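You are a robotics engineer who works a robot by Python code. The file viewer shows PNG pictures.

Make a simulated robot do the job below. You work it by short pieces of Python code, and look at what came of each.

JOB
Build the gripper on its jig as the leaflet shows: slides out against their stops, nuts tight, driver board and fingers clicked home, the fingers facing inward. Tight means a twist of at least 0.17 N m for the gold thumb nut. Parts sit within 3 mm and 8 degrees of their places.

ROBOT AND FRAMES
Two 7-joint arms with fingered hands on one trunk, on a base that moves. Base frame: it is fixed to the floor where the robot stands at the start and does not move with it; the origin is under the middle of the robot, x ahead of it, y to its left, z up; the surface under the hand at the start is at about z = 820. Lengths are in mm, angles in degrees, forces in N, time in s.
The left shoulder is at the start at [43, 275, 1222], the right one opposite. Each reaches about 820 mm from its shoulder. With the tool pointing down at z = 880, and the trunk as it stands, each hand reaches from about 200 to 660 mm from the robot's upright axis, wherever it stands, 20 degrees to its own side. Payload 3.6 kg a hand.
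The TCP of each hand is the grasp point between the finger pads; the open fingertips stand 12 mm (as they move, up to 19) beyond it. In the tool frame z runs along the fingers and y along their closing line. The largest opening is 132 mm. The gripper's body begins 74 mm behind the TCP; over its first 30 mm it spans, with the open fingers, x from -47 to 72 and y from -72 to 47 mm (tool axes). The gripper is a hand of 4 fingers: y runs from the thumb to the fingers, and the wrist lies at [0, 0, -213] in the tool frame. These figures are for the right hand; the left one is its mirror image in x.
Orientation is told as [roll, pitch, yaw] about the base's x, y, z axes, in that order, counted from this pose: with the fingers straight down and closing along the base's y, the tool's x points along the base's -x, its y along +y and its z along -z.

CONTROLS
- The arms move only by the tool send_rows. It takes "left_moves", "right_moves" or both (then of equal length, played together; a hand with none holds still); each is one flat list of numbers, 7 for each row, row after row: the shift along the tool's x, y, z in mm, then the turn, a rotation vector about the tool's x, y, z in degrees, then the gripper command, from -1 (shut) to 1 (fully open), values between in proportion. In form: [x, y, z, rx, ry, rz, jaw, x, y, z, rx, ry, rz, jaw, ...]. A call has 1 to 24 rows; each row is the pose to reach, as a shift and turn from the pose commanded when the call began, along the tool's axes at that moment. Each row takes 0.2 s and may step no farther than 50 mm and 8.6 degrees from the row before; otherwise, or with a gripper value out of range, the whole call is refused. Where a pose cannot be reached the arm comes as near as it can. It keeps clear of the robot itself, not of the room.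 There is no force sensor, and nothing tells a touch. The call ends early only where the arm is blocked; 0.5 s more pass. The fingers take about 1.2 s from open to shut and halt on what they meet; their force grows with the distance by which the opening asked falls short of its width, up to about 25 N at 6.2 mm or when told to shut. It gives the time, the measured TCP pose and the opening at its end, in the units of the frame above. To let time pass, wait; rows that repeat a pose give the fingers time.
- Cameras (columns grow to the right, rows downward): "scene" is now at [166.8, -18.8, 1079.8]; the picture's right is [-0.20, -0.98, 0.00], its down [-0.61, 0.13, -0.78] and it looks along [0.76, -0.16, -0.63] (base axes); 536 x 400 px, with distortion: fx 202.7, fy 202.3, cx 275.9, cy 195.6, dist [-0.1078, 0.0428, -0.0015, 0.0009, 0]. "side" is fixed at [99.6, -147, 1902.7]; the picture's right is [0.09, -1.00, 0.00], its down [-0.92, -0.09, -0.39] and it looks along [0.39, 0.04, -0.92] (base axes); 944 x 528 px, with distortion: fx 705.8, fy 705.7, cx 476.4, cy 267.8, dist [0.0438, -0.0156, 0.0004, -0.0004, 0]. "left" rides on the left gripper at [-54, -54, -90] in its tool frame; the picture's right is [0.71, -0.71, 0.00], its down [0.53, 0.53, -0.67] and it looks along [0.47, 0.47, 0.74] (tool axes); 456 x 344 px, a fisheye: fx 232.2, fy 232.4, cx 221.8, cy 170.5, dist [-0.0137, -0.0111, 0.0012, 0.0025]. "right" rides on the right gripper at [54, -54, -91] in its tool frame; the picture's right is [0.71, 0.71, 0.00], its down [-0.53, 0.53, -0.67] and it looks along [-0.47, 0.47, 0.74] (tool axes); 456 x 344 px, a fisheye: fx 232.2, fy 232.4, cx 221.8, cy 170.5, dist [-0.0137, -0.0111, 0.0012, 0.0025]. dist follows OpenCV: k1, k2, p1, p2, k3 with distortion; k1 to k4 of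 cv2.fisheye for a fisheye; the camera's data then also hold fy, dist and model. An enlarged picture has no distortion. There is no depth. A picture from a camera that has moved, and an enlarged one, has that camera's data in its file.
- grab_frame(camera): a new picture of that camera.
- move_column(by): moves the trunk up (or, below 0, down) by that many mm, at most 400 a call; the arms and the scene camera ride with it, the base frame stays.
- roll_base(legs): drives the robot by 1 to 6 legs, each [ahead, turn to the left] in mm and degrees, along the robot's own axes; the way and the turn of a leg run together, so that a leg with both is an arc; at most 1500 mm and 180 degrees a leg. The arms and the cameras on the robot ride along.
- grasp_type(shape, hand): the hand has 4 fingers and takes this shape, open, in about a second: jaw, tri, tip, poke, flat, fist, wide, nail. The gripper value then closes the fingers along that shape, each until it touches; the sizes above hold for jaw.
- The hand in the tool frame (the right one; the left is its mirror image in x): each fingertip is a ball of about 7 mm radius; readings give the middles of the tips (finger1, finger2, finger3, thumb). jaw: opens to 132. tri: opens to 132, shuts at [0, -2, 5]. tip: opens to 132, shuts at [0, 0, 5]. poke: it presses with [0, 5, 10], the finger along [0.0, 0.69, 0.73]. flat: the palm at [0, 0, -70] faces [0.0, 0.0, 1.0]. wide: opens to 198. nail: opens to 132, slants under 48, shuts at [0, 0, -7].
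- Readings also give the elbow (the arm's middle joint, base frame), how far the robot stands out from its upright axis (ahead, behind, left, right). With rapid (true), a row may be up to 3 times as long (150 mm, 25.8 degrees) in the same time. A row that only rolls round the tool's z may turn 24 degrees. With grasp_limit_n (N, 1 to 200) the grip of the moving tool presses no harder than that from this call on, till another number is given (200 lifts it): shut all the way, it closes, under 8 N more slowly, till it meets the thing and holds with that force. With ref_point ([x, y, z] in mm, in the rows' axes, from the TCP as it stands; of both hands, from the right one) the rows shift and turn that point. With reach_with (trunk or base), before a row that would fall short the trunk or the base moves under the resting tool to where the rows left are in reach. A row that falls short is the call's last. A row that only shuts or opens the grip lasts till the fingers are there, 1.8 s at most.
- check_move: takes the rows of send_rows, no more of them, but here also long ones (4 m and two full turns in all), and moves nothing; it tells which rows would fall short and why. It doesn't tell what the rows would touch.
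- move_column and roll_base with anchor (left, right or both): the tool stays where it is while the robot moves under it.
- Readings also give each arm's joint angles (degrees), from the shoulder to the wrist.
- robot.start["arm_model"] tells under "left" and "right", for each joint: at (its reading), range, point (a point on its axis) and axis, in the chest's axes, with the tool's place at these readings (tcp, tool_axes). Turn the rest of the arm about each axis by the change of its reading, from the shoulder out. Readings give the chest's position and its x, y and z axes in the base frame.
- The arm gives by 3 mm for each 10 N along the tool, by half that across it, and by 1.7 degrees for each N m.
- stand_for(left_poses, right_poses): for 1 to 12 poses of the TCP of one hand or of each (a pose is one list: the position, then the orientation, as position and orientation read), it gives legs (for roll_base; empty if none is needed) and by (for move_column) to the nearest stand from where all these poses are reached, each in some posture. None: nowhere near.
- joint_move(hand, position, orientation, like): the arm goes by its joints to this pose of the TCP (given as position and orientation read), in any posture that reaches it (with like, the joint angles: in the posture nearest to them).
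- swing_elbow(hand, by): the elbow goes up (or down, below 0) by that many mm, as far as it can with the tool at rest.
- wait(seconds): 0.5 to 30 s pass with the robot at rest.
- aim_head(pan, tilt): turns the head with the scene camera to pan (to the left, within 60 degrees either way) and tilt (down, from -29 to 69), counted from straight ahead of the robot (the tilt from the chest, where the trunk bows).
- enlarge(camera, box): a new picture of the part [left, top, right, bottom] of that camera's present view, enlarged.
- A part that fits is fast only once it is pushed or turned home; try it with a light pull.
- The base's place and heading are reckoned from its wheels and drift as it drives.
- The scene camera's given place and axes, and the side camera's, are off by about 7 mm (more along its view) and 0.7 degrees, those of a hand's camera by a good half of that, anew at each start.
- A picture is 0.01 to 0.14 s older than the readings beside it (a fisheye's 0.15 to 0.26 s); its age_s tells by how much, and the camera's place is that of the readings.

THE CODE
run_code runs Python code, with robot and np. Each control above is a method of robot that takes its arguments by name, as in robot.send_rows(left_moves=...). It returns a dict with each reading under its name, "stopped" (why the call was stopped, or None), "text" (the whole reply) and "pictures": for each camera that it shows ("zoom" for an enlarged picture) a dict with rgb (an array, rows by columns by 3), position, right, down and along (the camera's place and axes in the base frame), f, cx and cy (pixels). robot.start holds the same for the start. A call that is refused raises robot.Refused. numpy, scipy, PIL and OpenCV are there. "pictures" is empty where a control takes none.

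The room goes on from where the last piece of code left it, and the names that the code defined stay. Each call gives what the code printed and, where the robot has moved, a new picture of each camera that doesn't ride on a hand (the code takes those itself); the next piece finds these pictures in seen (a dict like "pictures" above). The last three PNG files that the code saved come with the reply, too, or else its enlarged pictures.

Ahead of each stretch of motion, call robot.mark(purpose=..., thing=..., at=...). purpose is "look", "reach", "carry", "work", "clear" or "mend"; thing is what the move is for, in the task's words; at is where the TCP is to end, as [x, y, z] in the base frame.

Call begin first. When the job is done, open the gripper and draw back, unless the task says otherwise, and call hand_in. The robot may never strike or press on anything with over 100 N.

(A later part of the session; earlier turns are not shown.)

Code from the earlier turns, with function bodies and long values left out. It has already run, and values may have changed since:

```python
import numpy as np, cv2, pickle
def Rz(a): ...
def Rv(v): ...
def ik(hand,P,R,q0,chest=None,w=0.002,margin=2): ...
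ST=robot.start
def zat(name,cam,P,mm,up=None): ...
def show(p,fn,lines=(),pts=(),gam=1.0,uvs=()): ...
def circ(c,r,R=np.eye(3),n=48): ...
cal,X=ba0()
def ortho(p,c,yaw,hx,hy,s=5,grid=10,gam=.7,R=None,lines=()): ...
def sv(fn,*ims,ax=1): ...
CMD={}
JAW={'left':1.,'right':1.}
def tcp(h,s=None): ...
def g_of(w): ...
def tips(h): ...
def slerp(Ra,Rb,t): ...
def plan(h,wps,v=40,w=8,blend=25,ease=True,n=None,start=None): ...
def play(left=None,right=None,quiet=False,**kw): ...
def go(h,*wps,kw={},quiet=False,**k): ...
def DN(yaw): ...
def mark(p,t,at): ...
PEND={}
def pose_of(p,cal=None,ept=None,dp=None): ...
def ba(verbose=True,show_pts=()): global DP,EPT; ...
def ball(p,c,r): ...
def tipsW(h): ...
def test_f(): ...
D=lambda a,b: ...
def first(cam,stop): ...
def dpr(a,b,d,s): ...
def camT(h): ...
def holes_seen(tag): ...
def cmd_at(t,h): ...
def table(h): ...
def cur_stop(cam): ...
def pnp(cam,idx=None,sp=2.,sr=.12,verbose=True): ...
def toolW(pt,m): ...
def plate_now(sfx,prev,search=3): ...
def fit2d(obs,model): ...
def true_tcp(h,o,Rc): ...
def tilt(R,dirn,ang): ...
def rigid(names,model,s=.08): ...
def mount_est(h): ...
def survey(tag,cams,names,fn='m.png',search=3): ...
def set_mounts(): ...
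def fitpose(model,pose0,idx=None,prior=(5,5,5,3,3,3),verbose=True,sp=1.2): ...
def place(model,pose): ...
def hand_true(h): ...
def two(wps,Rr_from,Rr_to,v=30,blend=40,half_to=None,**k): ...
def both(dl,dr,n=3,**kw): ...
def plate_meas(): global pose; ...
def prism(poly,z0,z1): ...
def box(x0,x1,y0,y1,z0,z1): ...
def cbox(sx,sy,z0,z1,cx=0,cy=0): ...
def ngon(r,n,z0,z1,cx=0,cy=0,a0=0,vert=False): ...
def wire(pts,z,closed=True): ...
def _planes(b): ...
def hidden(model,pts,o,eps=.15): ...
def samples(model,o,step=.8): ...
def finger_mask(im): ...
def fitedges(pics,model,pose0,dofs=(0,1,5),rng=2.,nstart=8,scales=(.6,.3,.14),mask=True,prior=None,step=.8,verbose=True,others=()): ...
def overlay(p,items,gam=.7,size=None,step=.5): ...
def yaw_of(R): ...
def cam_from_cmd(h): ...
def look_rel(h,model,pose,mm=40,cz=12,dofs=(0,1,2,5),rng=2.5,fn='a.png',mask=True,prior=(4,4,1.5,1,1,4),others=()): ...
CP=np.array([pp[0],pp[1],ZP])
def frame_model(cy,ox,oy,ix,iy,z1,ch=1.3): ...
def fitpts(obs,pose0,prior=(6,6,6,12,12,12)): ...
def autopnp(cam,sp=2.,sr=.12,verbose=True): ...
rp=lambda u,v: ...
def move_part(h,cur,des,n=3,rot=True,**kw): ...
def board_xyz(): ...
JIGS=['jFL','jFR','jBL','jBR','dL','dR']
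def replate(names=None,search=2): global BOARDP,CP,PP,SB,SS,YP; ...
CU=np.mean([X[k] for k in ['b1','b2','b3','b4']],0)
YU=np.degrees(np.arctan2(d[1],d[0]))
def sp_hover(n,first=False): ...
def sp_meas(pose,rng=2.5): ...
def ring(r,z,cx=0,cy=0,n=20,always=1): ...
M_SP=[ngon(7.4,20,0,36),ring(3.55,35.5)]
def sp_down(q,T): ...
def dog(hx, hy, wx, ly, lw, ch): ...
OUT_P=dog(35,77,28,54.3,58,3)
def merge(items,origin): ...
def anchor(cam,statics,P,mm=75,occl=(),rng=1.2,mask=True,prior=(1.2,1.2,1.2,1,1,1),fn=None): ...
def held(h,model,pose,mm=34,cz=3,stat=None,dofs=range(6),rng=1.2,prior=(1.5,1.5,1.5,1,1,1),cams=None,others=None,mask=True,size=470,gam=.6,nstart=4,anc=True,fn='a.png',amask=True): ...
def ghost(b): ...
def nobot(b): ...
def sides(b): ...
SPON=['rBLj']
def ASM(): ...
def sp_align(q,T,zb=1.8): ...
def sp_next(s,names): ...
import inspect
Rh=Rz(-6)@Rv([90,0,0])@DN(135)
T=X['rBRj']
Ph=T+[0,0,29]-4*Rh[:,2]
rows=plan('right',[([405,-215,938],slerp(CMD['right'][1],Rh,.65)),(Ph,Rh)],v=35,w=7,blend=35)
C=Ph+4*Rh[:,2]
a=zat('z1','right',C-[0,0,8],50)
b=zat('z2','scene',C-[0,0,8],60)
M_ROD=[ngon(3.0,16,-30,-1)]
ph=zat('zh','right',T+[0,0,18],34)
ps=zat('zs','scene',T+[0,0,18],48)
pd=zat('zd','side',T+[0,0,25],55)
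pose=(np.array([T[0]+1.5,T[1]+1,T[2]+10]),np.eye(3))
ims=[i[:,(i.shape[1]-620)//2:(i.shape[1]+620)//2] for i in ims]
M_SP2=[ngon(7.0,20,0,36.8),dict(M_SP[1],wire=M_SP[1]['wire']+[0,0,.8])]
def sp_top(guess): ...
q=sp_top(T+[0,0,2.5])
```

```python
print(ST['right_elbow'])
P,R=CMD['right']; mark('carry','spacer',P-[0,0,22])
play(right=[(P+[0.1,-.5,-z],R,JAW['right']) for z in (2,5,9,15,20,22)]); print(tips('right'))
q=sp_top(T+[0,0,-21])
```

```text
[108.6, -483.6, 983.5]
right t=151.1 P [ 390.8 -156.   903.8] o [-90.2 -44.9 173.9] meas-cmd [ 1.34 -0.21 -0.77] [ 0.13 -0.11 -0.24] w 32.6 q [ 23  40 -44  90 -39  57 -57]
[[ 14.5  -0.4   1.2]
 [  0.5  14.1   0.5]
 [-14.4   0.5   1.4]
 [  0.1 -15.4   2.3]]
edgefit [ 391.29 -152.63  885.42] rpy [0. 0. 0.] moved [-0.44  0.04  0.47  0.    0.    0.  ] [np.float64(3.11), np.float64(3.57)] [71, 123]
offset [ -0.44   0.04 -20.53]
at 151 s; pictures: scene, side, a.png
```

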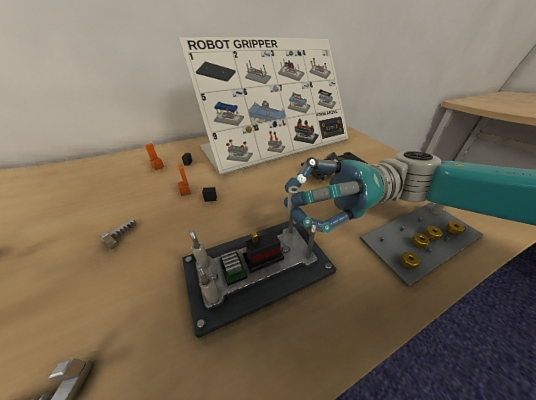

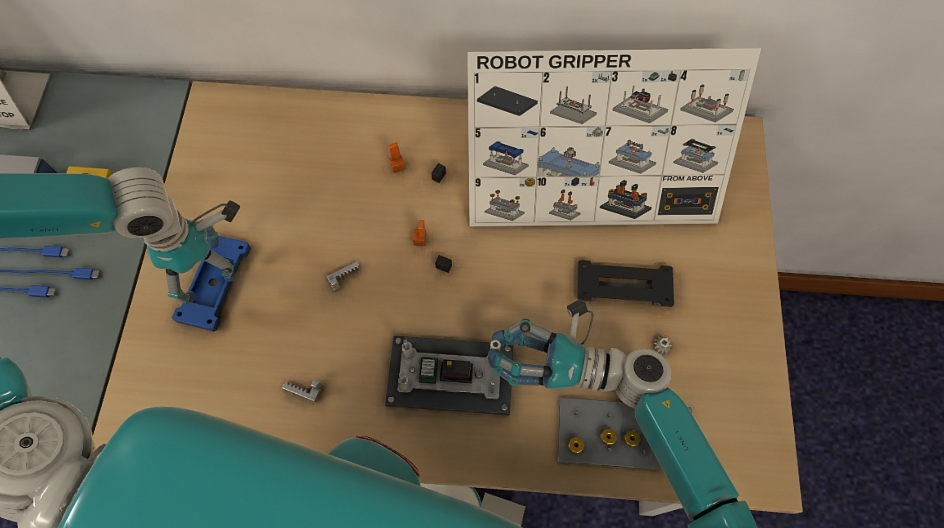

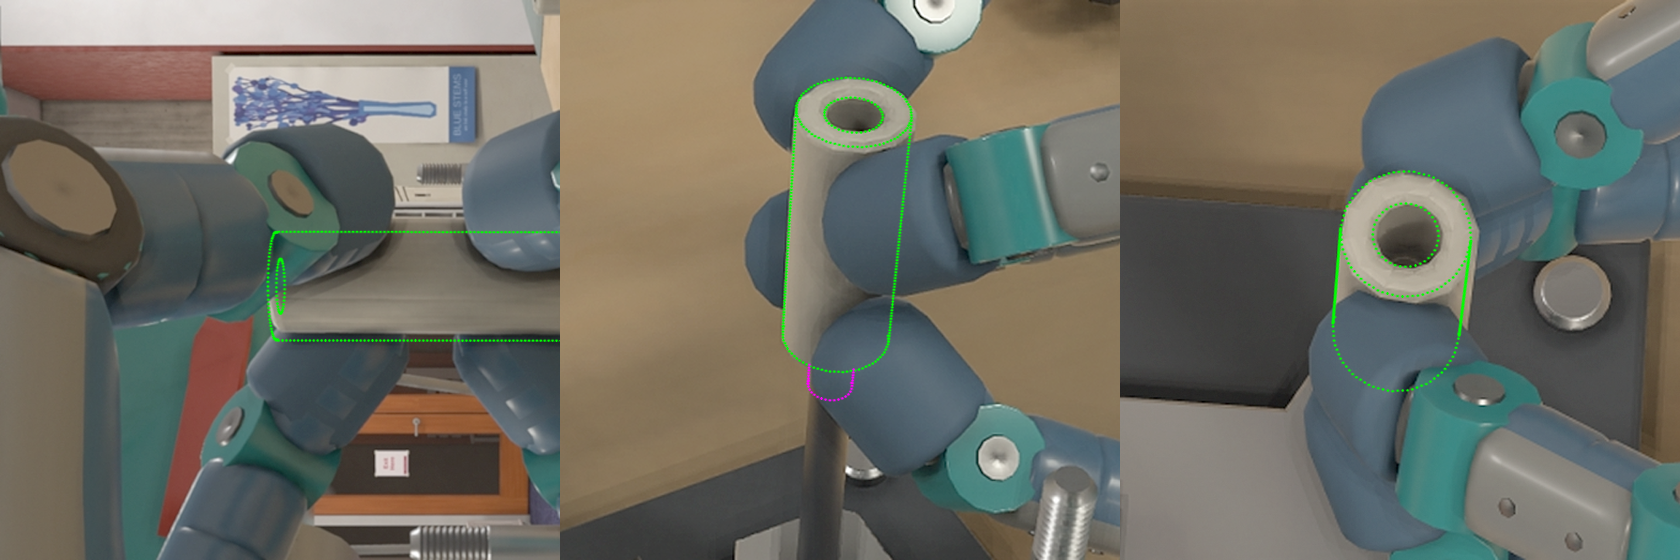

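```python
P,R=CMD['right']; S=X['sp4']
mark('clear','spacer',P-30*R[:,2]+[0,0,20])
play(right=[(P,R,g_of(34))]*2,quiet=True)
rows=plan('right',[(P-30*R[:,2]+[0,0,12],R),([365,-300,960],slerp(R,DN(136),.55),g_of(28)),([S[0],S[1],935],DN(136)),([S[0],S[1],882],)],v=42,w=8,blend=25)
mark('reach','spacer',[S[0],S[1],857.5])
play(right=rows)
SPON.append('rBRj')
survey('s',['right'],['sp4','n4','n3','n2'],search=3.5,fn='m.png'); autopnp('right')
Pt=hand_true('right')[0]; print(Pt-CMD['right'][0])
```

```text
right t=155.5 P [ 329.9 -433.1  882.2] o [  0.   -0.1 135.9] meas-cmd [0.77 1.02 0.2 ] [ 0.07  0.07 -0.1 ] w 28.0 q [  49   79  -66  118 -102   74   -7]
pnp right dp [-3.12  1.27 -2.41 -0.01 -0.1  -0.06] +- [0.56 0.3  0.82] used {'sp4': 1.1, 'n4': 1.1}
   true tcp [ 328.51 -433.07  879.06] -cmd [-0.63  1.04 -2.94]
[-0.63  1.04 -2.94]
at 155 s; pictures: scene, side, m.png
```

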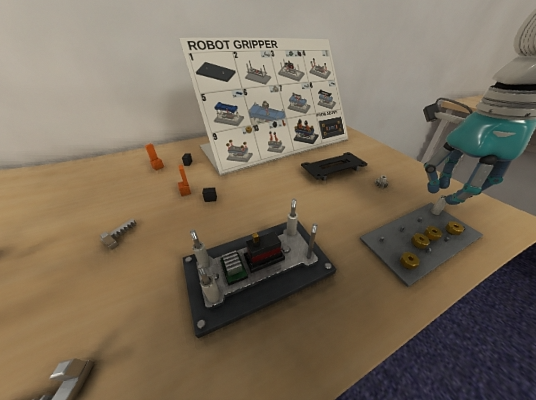

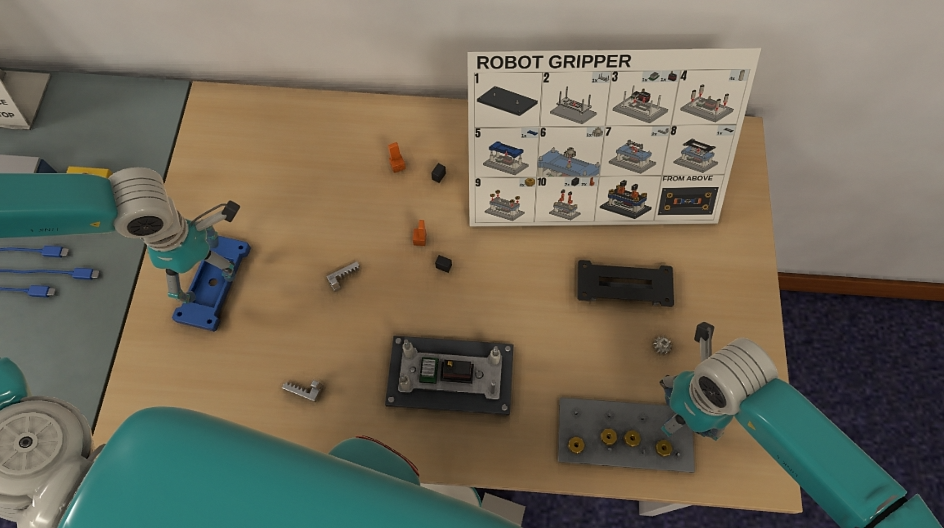

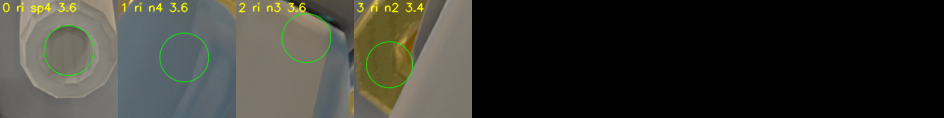

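```python
q,im=look_rel('right',M_SP2,(X['sp4']-[0,0,36.8],np.eye(3)),mm=36,cz=30,dofs=(0,1,2),rng=2.5,prior=(3,3,1,1,1,1))
print(q[0]+[0,0,36.8]-X['sp4'])
survey('s',['scene','side'],['sp4'],search=2,fn=None); print([v[3] for v in PEND.values()])
```

```text
edgefit [ 332.21 -434.96  831.01] rpy [0. 0. 0.] moved [ 3.08 -0.85  5.94  0.    0.    0.  ] [np.float64(3.94)] [172]
[ 3.08 -0.85  5.94]
[array([ 329.63, -434.74,  861.87]), array([ 330.51, -435.59,  861.87])]
at 155 s; pictures: a.png
```

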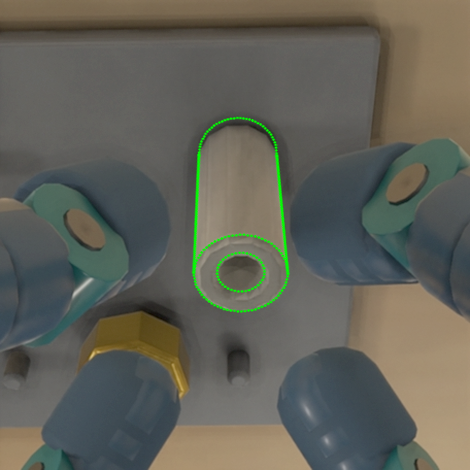

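```python
mark('reach','spacer',[328.8,-435,857.5])
go('right',([328.8,-435.0,857.5],None,g_of(22)),n=3,quiet=True)
play(right=[(*CMD['right'],g_of(6))]*2,grasp_limit_n=200); print(tips('right'))
if 8<ST['right_grip_width']<15:
    P,R=CMD['right']; mark('carry','spacer',[X['rFRj'][0],X['rFRj'][1],873])
    play(right=[(P+[0,0,z],R,JAW['right']) for z in (3,9,18,32,50)]); print(tips('right'))
a=zat('z1','right',tcp('right')[0]-[0,0,10],45); b=zat('z2','scene',tcp('right')[0]-[0,0,10],55)
sv('a.png',show(a,None,gam=.7)[::2,::2],show(b,None,gam=.7)[::2,::2])
```

```text
right t=157.8 P [ 330.4 -434.2  856.5] o [  0.   -0.1 135.9] meas-cmd [ 1.6  0.8 -1. ] [ 0.07  0.07 -0.1 ] w 12.5 q [  47   77  -67  116 -105   71   -8]
[[  9.6   0.6   3.6]
 [  0.1  11.    5. ]
 [-10.7  -0.3   4.1]
 [  0.7 -10.3   4.1]]
right t=159.2 P [ 329.6 -433.8  907. ] o [  0.    0.  135.9] meas-cmd [ 0.8  1.2 -0.5] [ 0.   0.  -0.1] w 12.6 q [ 52  82 -65 120 -99  75  -8]
[[  9.6   0.6   3.6]
 [  0.1  11.    5. ]
 [-10.7  -0.3   4.1]
 [  0.7 -10.3   4.1]]
at 159 s; pictures: scene, side, a.png
```

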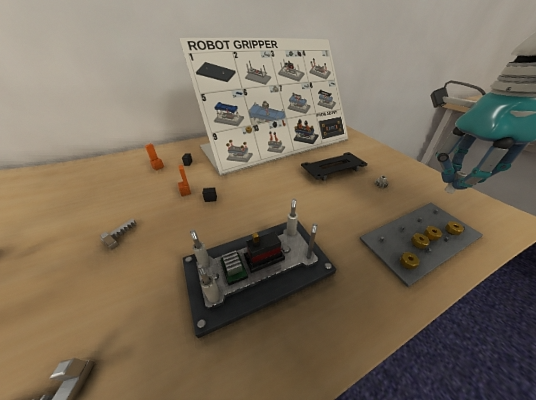

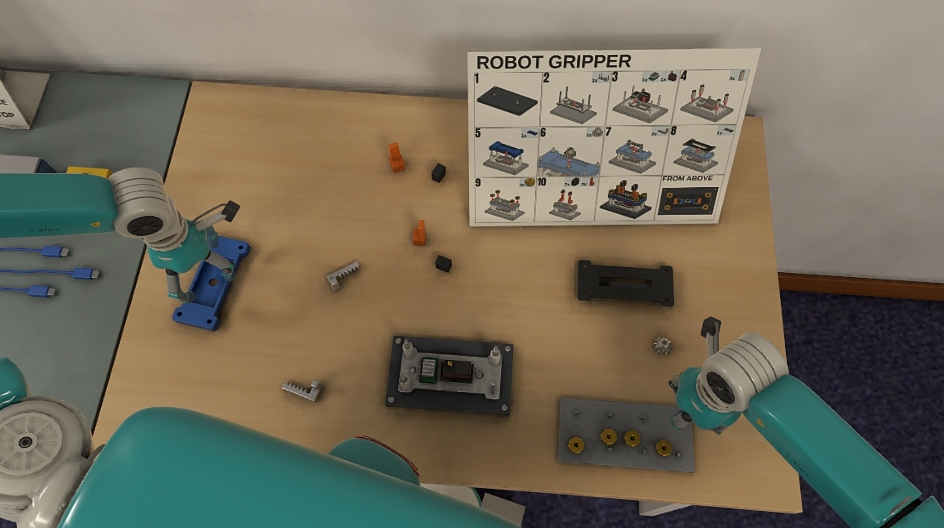

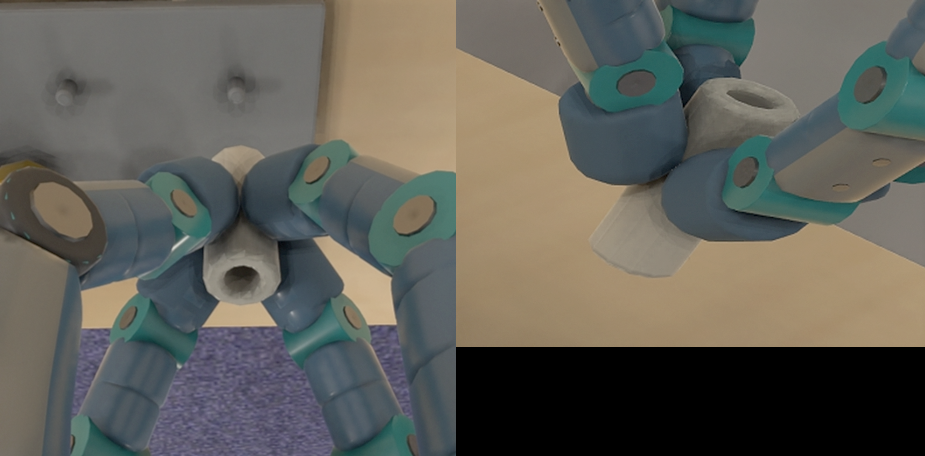

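```python
T=X['rFRj']; mark('carry','spacer',[T[0],T[1],873])
go('right',([333,-360,952],),([T[0]-1,T[1]-1,957],),([T[0]-1,T[1]-.8,944],),v=38,blend=28); print(tips('right'))
Pt=tcp('right')[0]
q=held('right',M_SP2,(Pt-[0,0,31.5],np.eye(3)),mm=30,cz=14,dofs=(0,1,2,3,4),rng=2.5,prior=(4,4,4,3,3,3),others=ASM(),nstart=6); print(q[0]-T)
```

```text
right t=161.7 P [ 344.3 -155.8  941.5] o [  0.   -0.1 135.9] meas-cmd [ 3.55 -0.84 -2.5 ] [ 0.07  0.07 -0.1 ] w 12.6 q [  71   37  -70  122 -102   94   39]
[[  9.6   0.6   3.6]
 [  0.1  11.    5. ]
 [-10.7  -0.3   4.1]
 [  0.7 -10.3   4.1]]
pnp right dp [-0.58  0.67  1.88 -0.03  0.07  0.05] +- [0.34 0.37 0.24] used {'jFR': 0.9, 'jBR': 0.7, 'dL': 2.2, 'dR': 1.2, 'rFLj': 2.0}
   true tcp [ 343.99 -157.58  943.56] -cmd [ 3.23 -2.63 -0.44]
pnp scene dp [-0.08 -0.01  0.14 -0.    0.   -0.01] +- [0.22 0.23 0.23] used {'jFL': 0.3, 'jFR': 0.6, 'jBL': 0.7, 'dL': 0.8, 'dR': 1.3}
anchor right shift [-0.09  1.06 -0.29] ('true-cmd', array([ 3.14, -1.57, -0.73]))
edgefit [ 343.03 -156.19  912.98] rpy [ 0.02 -1.43 -0.  ] moved [-1.27 -0.39  2.98  0.02 -1.43  0.  ] [np.float64(3.05), np.float64(1.32)] [100, 99]
[ 1.28 -2.03  7.03]
at 162 s; pictures: scene, side, a.png
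```

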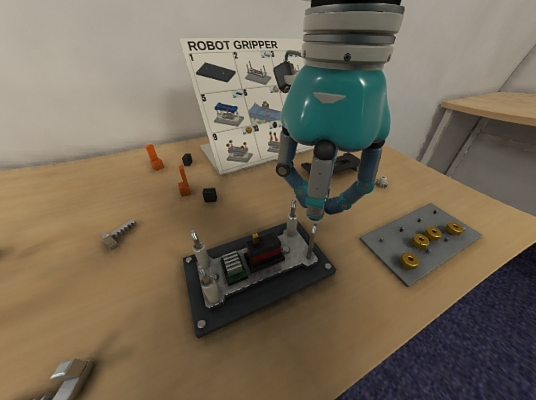

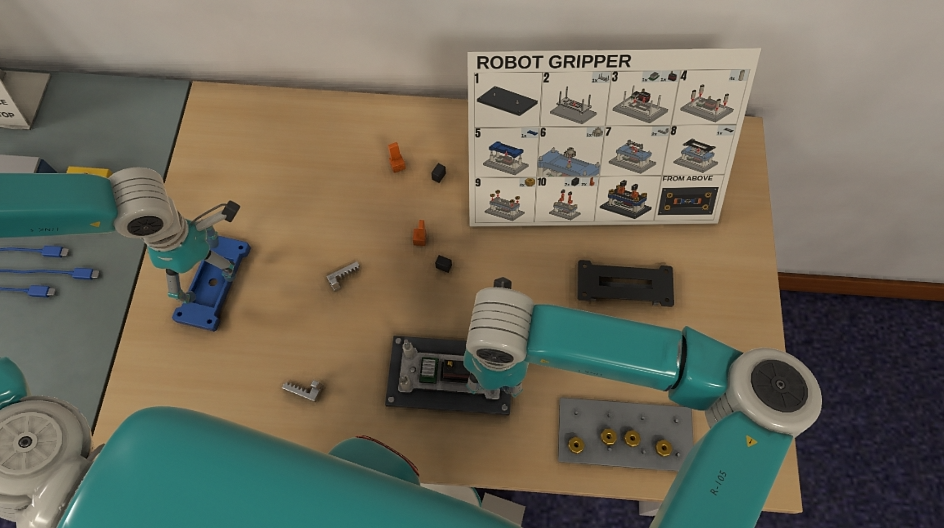

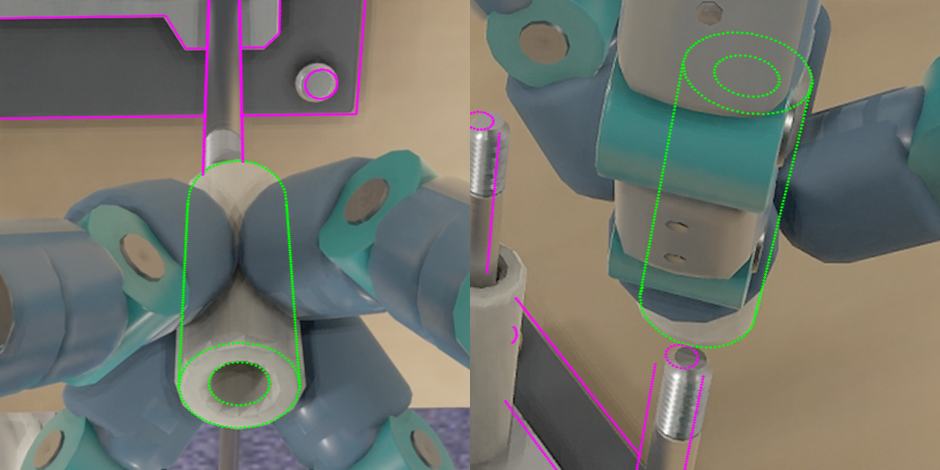

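```python
replate(); T=X['rFRj']; print(T)
def sp_m(pose,dofs=(0,1,2,3,4),rng=1.5):
    q=held('right',M_SP2,pose,mm=30,cz=14,dofs=dofs,rng=rng,prior=(3,3,3,1,1,1),others=ASM(),nstart=6); print('offset',q[0]-T); return q
q=sp_m((q[0],np.eye(3)))
```

```text
plate [364.62 -88.6    1.23] was [364.78 -87.44] 1.71 res [0.04 0.11 0.09 0.07 0.07 2.59 0.54 1.16]
[ 341.04 -155.12  905.95]
pnp right dp [-1.09  1.06  1.59 -0.16 -0.04 -0.  ] +- [0.2  0.22 0.17] used {'jFR': 0.4, 'jBL': 2.8, 'jBR': 1.3, 'dL': 2.2, 'dR': 1.5, 'rFLj': 0.5, 'rBLj': 0.4, 'rBRj': 0.6}
   true tcp [ 343.66 -157.32  943.13] -cmd [ 2.91 -2.36 -0.87]
pnp scene dp [-0.1   0.01  0.12 -0.   -0.   -0.01] +- [0.18 0.19 0.17] used {'jFL': 0.2, 'jFR': 1.1, 'jBL': 0.6, 'dL': 0.6, 'dR': 1.3, 'rFLj': 0.3, 'rFRj': 0.7, 'rBLj': 0.4, 'rBRj': 0.2}
anchor right shift [-0.31 -0.04 -0.24] ('true-cmd', array([ 2.6 , -2.4 , -1.11]))
edgefit [ 343.26 -156.93  913.48] rpy [ 0.88 -1.21 -0.01] moved [ 0.23 -0.74  0.5   0.88 -1.21  0.  ] [np.float64(3.67), np.float64(1.42)] [86, 114]
offset [ 2.22 -1.8   7.53]
at 162 s; pictures: m.png, a.png
```

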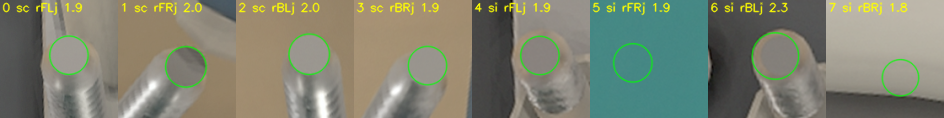

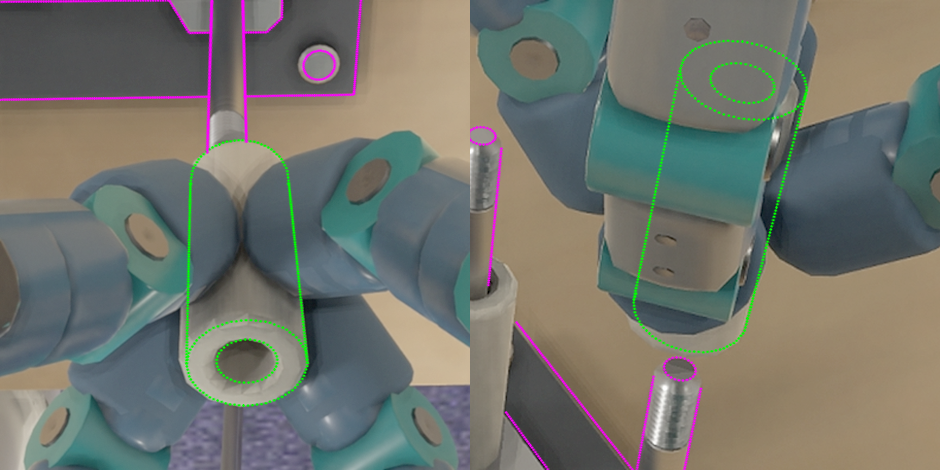

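```python
def sp_m(pose,dofs=(0,1,2,3,4),rng=1.5):
    q=held('right',M_SP,pose,mm=30,cz=14,dofs=dofs,rng=rng,prior=(3,3,3,1,1,1),others=ASM(),nstart=6); print('offset',q[0]-T); return q
q=sp_m((q[0],np.eye(3)))
mark('carry','spacer',[T[0],T[1],873])
move_part('right',q,(T+[0,0,2.5],np.eye(3)),n=2,rot=False)
q=sp_m((T+[0,0,2.5],q[1]))
```

```text
pnp right dp [-1.12  1.09  1.58 -0.17 -0.04  0.02] +- [0.2  0.22 0.17] used {'jFR': 0.4, 'jBL': 2.4, 'jBR': 1.3, 'dL': 1.3, 'dR': 1.2, 'rFLj': 0.3, 'rBLj': 0.4, 'rBRj': 0.6}
   true tcp [ 343.64 -157.33  943.11] -cmd [ 2.88 -2.37 -0.89]
pnp scene dp [-0.1   0.01  0.14 -0.    0.   -0.01] +- [0.18 0.19 0.17] used {'jFL': 0.3, 'jFR': 1.0, 'jBL': 0.6, 'dL': 0.7, 'dR': 1.4, 'rFLj': 0.2, 'rFRj': 0.6, 'rBLj': 0.4, 'rBRj': 0.2}
anchor right shift [-0.26  0.   -0.2 ] ('true-cmd', array([ 2.63, -2.37, -1.09]))
edgefit [ 343.41 -156.7   914.22] rpy [ 0.61 -1.27 -0.01] moved [ 0.15  0.23  0.74  0.61 -1.27  0.  ] [np.float64(3.95), np.float64(1.38)] [94, 110]
offset [ 2.37 -1.57  8.27]
right t=162.3 P [ 342.  -153.8  936.9] o [  0.   -0.1 135.9] meas-cmd [ 3.62 -0.41 -1.33] [ 0.07  0.07 -0.1 ] w 12.6 q [  70   37  -71  123 -103   93   39]
pnp right dp [-0.    0.14  2.92  0.01 -0.07 -0.  ] +- [0.2  0.23 0.17] used {'jFR': 0.4, 'jBR': 1.2, 'dL': 1.4, 'dR': 1.6, 'rFLj': 0.7, 'rBLj': 0.4, 'rBRj': 0.5}
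   true tcp [ 341.98 -155.67  939.34] -cmd [ 3.6  -2.29  1.11]
pnp scene dp [-0.32  0.06  0.23  0.01 -0.02 -0.03] +- [0.2  0.2  0.18] used {'jFL': 0.4, 'jFR': 1.6, 'jBL': 1.0, 'dL': 0.9, 'dR': 1.0, 'rFLj': 0.4, 'rBLj': 0.9, 'rBRj': 2.6}
anchor right shift [-0.29 -0.1  -0.3 ] ('true-cmd', array([ 3.31, -2.39,  0.81]))
edgefit [ 341.8  -154.21  909.8 ] rpy [ 2.08 -2.26 -0.05] moved [ 0.76  0.91  1.35  1.47 -0.99  0.  ] [np.float64(3.91), np.float64(1.54)] [103, 100]
offset [0.76 0.91 3.85]
at 162 s; pictures: scene, side, a.png
```

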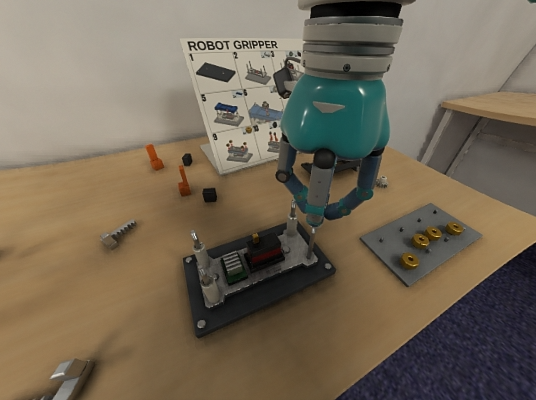

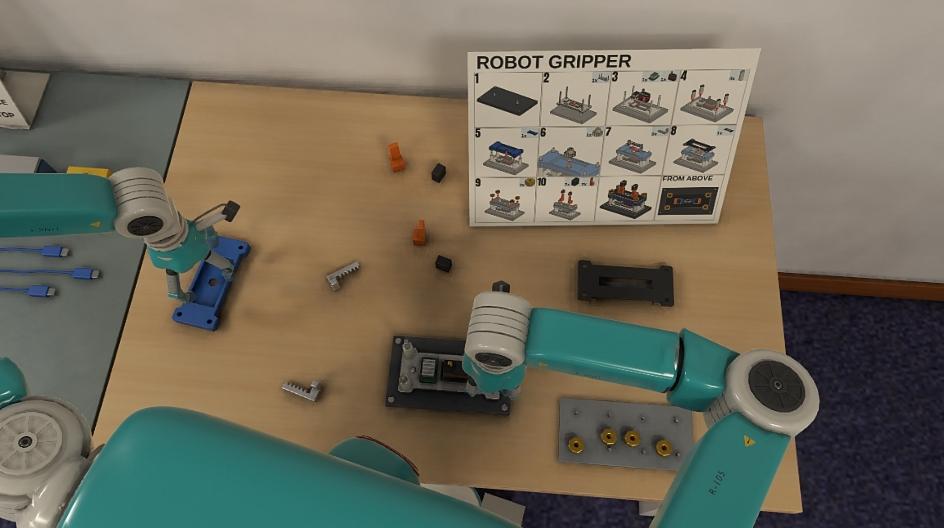

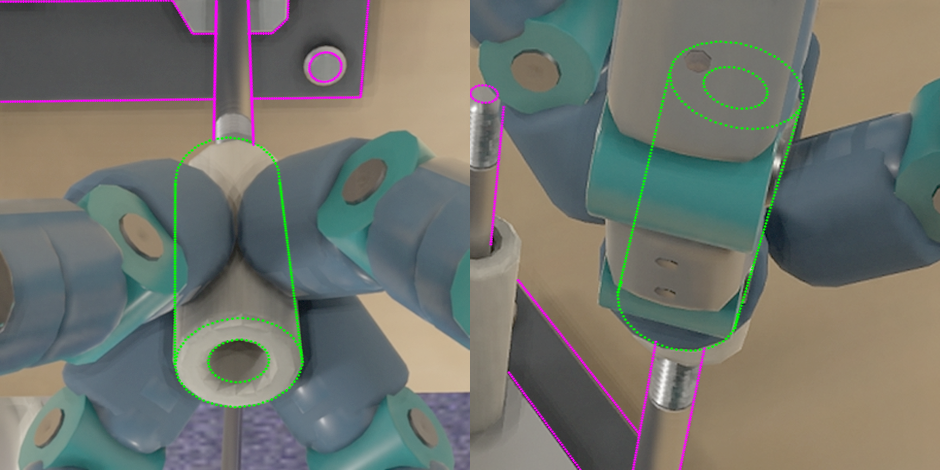

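```python
a=zat('z1','right',T+[0,0,8],20); b=zat('z2','scene',T+[0,0,3],24)
L=[np.array([T+[0,0,-30],T+[0,0,40]])]
sv('a.png',show(a,None,gam=.7,lines=L+[circ(T+[0,0,2],7.2),circ(T+[0,0,38],7.2)]),show(b,None,gam=.7,lines=L+[circ(T+[0,0,2],7.2)]))
```

```text
at 162 s; pictures: a.png
```

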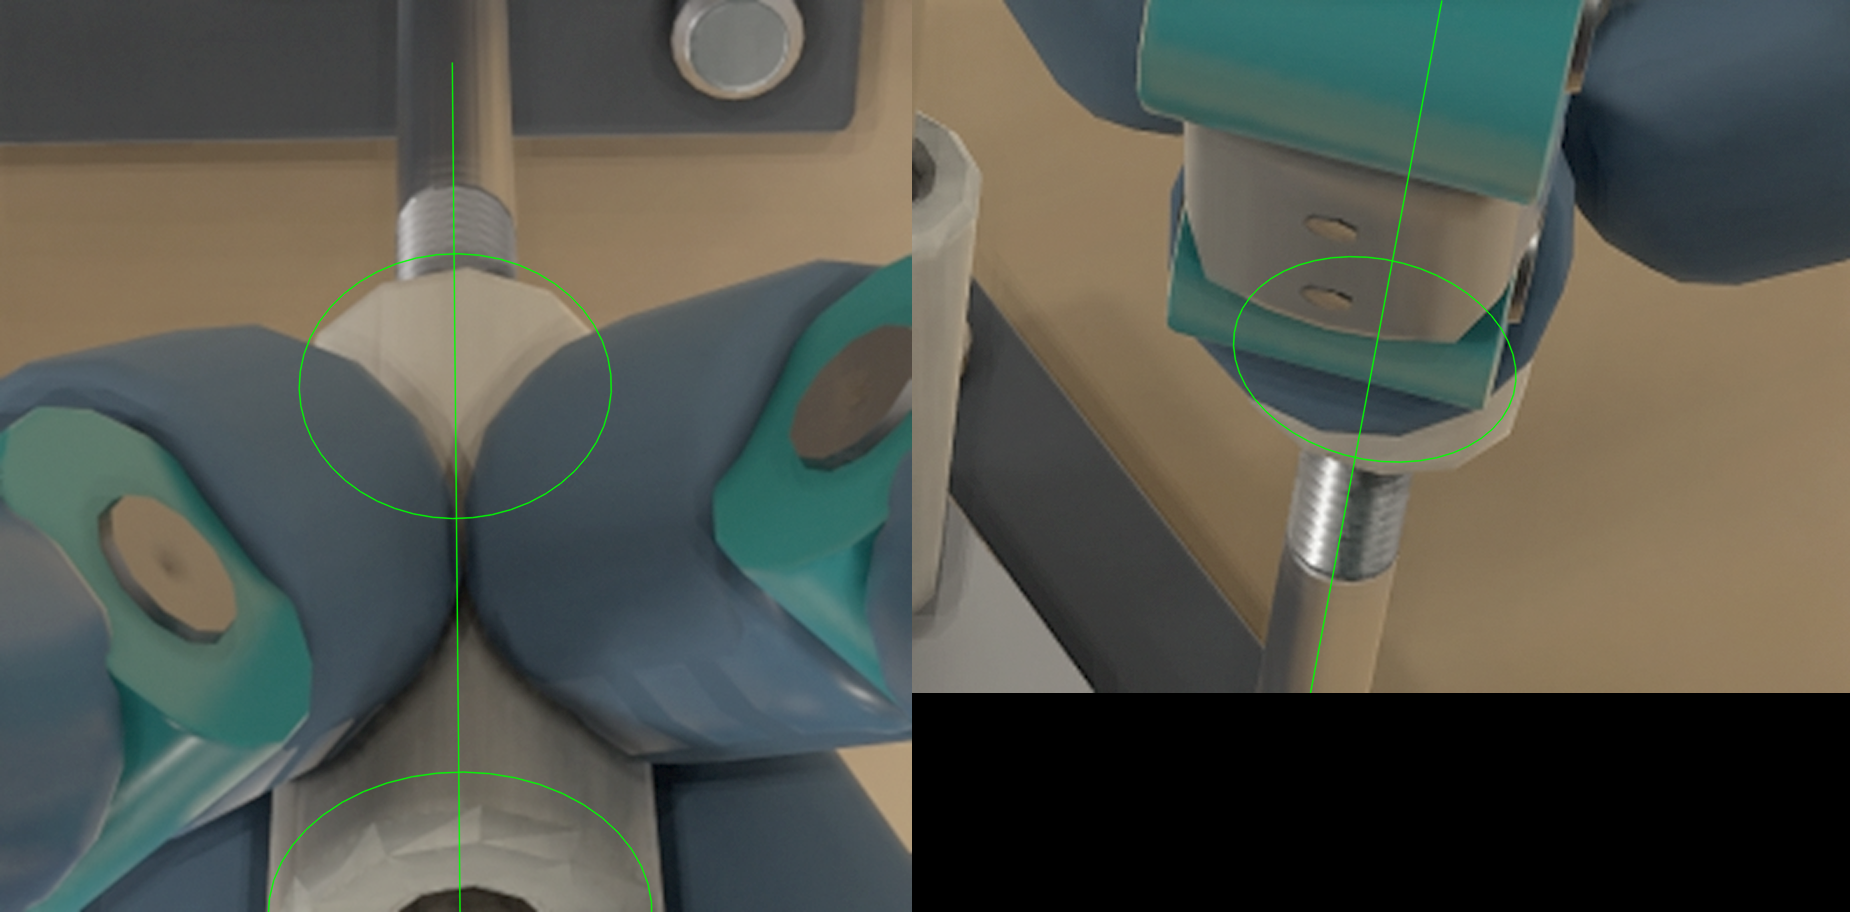

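```python
P,R=CMD['right']; dz=(T[2]+2.5)-(CP[2]+7.2+2.0); mark('carry','spacer',P-[0,0,dz])
play(right=[(P+[.4,0,-z],R,JAW['right']) for z in [2.5,6,11,20,32,45,57,dz-2.5,dz]]); print(tips('right'))
a=zat('z1','right',T+[0,0,-45],40); b=zat('z2','scene',T+[0,0,-45],50)
sv('a.png',show(a,None,gam=.7)[::2,::2],show(b,None,gam=.7)[::2,::2])
```

```text
right t=164.5 P [ 342.  -152.8  869.9] o [  0.   -0.1 135.9] meas-cmd [ 3.22  0.59 -1.73] [ 0.07  0.07 -0.1 ] w 12.7 q [  64   34  -77  118 -112   88   37]
[[  9.6   0.6   3.6]
 [  0.1  11.    5. ]
 [-10.7  -0.3   4.1]
 [  0.7 -10.3   4.1]]
at 165 s; pictures: scene, side, a.png
```

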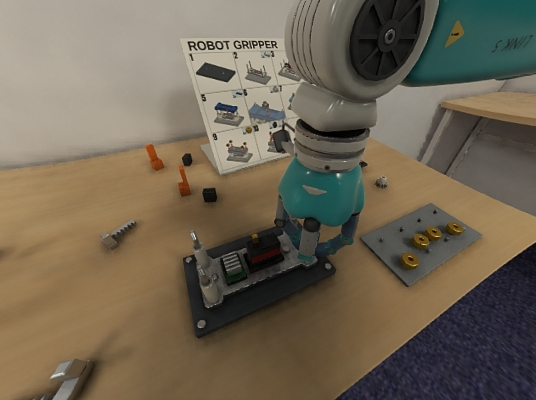

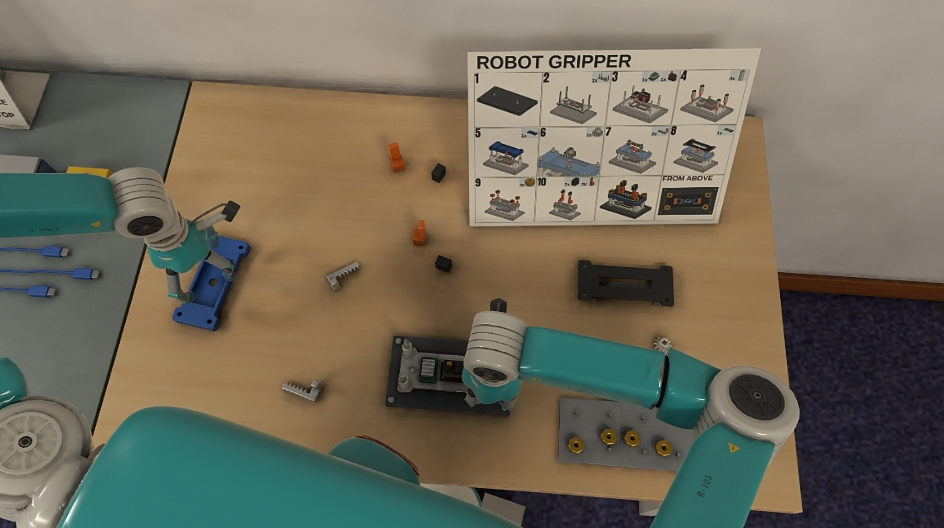

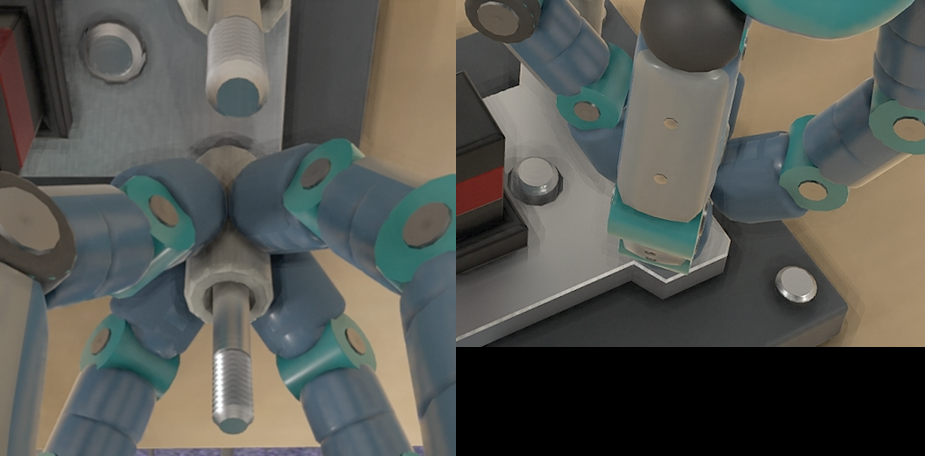

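```python
P,R=CMD['right']; S=X['pin']
mark('clear','spacer',P+[0,0,65])
play(right=[(P,R,g_of(23))],quiet=True)
mark('reach','pinion',[S[0],S[1],880])
go('right',([P[0],P[1],940],None,g_of(28)),([S[0],S[1],935],None,g_of(44)),([S[0],S[1],880],),v=45,blend=22)
SPON.append('rFRj')
for y0,y1 in ((36.7,136.2),(36.7,-43.8),(-53.3,46.2),(-53.3,-133.8)):
    q=np.array(ST['left_joint angles'])
    for P,y in [([479.5,313.3,833],y0),([479.5,313.3,930],y0),([420,110,930],(y0+y1)/2),([364.6,-88.6,930],y1),([364.6,-88.6,888],y1)]:
        q,e1,e2=ik('left',P,DN(y),q); print(y,q.round(0),round(e1,1),end=' | ')
    print()
replate()
a=zat('z1','right',S-[0,0,5],30); b=zat('z2','left',[479.5,313.3,830],130); c=zat('z3','scene',CP+[0,0,35],130)
sv('a.png',show(a,None,gam=.7),show(c,None,gam=.7)); sv('b.png',show(b,None,gam=.7))
```

```text
right t=168.3 P [ 451.  -414.5  880. ] o [  0.   -0.1 136. ] meas-cmd [4.38 0.12 0.  ] [ 0.07  0.07 -0.  ] w 45.4 q [  60   60  -67   92 -100   79  -14]
36.7 [  68.   81. -101.  115. -103.   53.   11.] 0.0 | 36.7 [ 78.  91. -96. 123. -92.  63.   7.] 0.0 | 86.44999999999999 [ 83.  57. -90. 127. -97.  72.  97.] 0.0 | 136.2 [ 89.  19. -86. 103. -94.  78. 160.] 0.0 | 136.2 [ 86.  17. -89. 100. -98.  75. 160.] 0.0 | 
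36.7 [  68.   81. -101.  115. -103.   53.   11.] 0.0 | 36.7 [ 78.  91. -96. 123. -92.  63.   7.] 0.0 | -3.549999999999997 [ 86.  57. -94. 127. -97.  70.   7.] 0.0 | -43.8 [ 93.  19. -89. 103. -91.  74. -20.] 0.0 | -43.8 [ 89.  17. -93. 100. -96.  71. -20.] 0.0 | 
-53.3 [  73.   80. -107.  115. -102.   50.  -78.] 0.0 | -53.3 [  83.   90. -102.  123.  -91.   62.  -83.] 0.0 | -3.549999999999997 [ 87.  56. -95. 127. -96.  69.   7.] 0.0 | 46.2 [ 93.  19. -89. 103. -91.  74.  71.] 0.0 | 46.2 [ 89.  17. -93. 100. -96.  71.  70.] 0.0 | 
-53.3 [  73.   80. -107.  115. -102.   50.  -78.] 0.0 | -53.3 [  83.   90. -102.  123.  -91.   62.  -83.] 0.0 | -93.55000000000001 [ 89.  56. -98. 127. -96.  67. -82.] 0.0 | -133.8 [  95.   19.  -91.  103.  -90.   71. -110.] 0.0 | -133.8 [  91.   16.  -95.  100.  -94.   68. -109.] 0.0 | 
plate [364.5  -87.81   0.87] was [364.62 -88.6 ] 1.23 res [0.07 0.05 0.1  0.04 0.1  0.06 0.03 0.08]
at 168 s; pictures: scene, side, m.png, a.png, b.png
```

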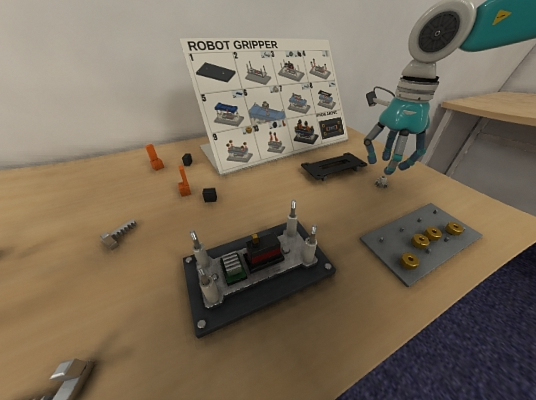

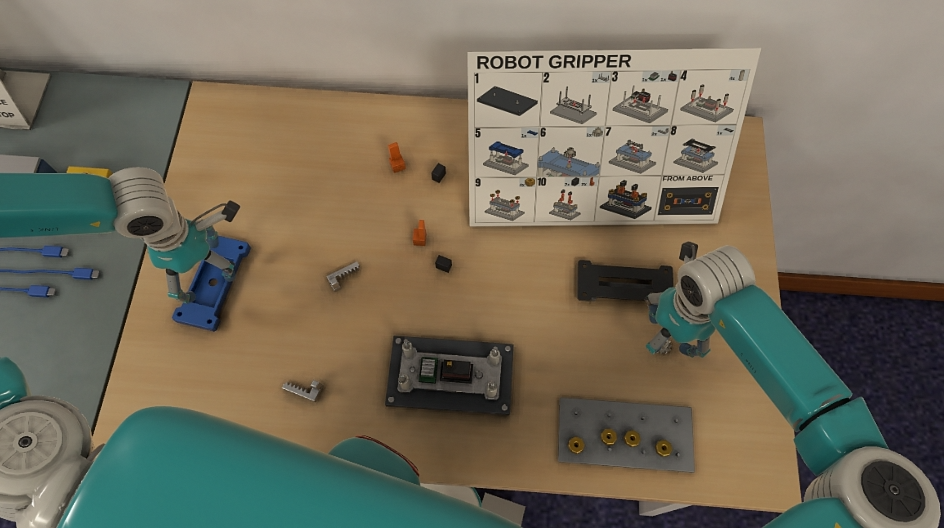

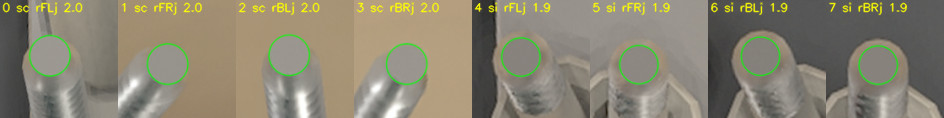

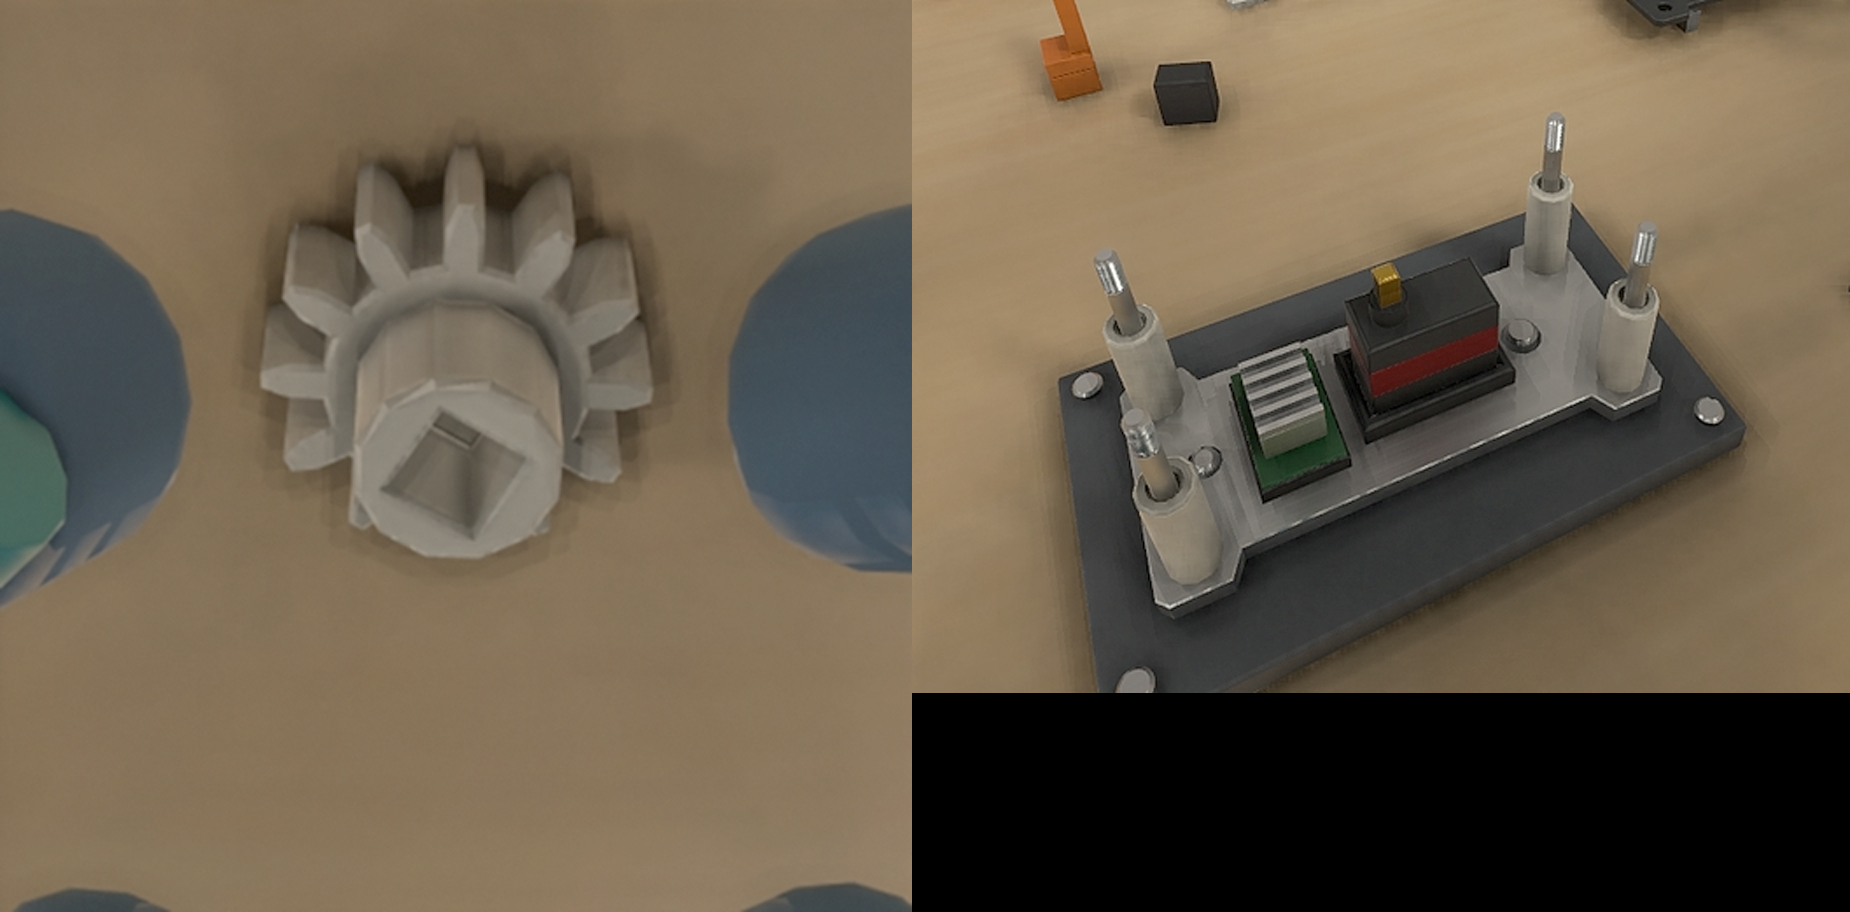

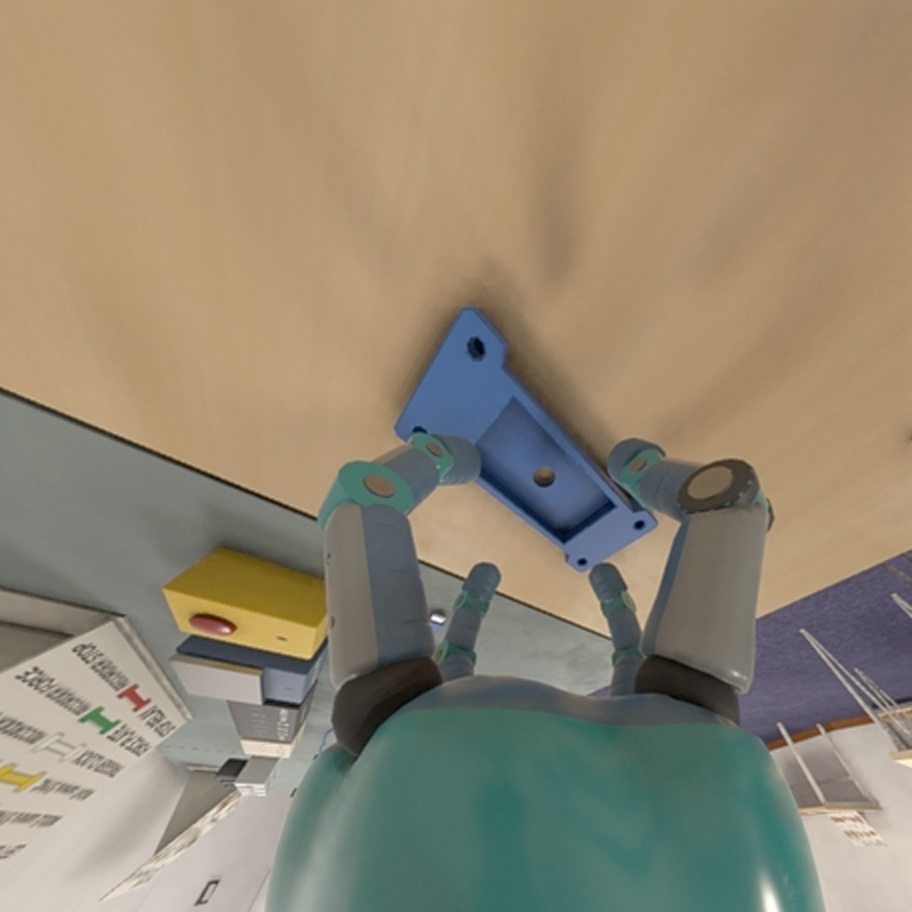

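```python
print(CU,YU); print(OUT_P if 'OUT_P' in globals() else None)
cam_from_cmd('left')
p=zat('u1','left',[479.5,313.3,830],95); d=zat('u2','side',[479.5,313.3,830],110)
c=np.array([479.5,313.3,834.5])
sv('a.png',ortho(p,c,YU-90,42,85,s=8),ortho(d,c,YU-90,42,85,s=8),ax=0)
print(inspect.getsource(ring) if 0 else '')
```

```text
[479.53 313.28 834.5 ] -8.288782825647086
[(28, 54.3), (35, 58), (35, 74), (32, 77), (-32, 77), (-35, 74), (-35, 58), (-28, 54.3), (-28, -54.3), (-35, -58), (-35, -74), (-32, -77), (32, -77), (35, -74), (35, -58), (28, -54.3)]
at 168 s; pictures: a.png
```

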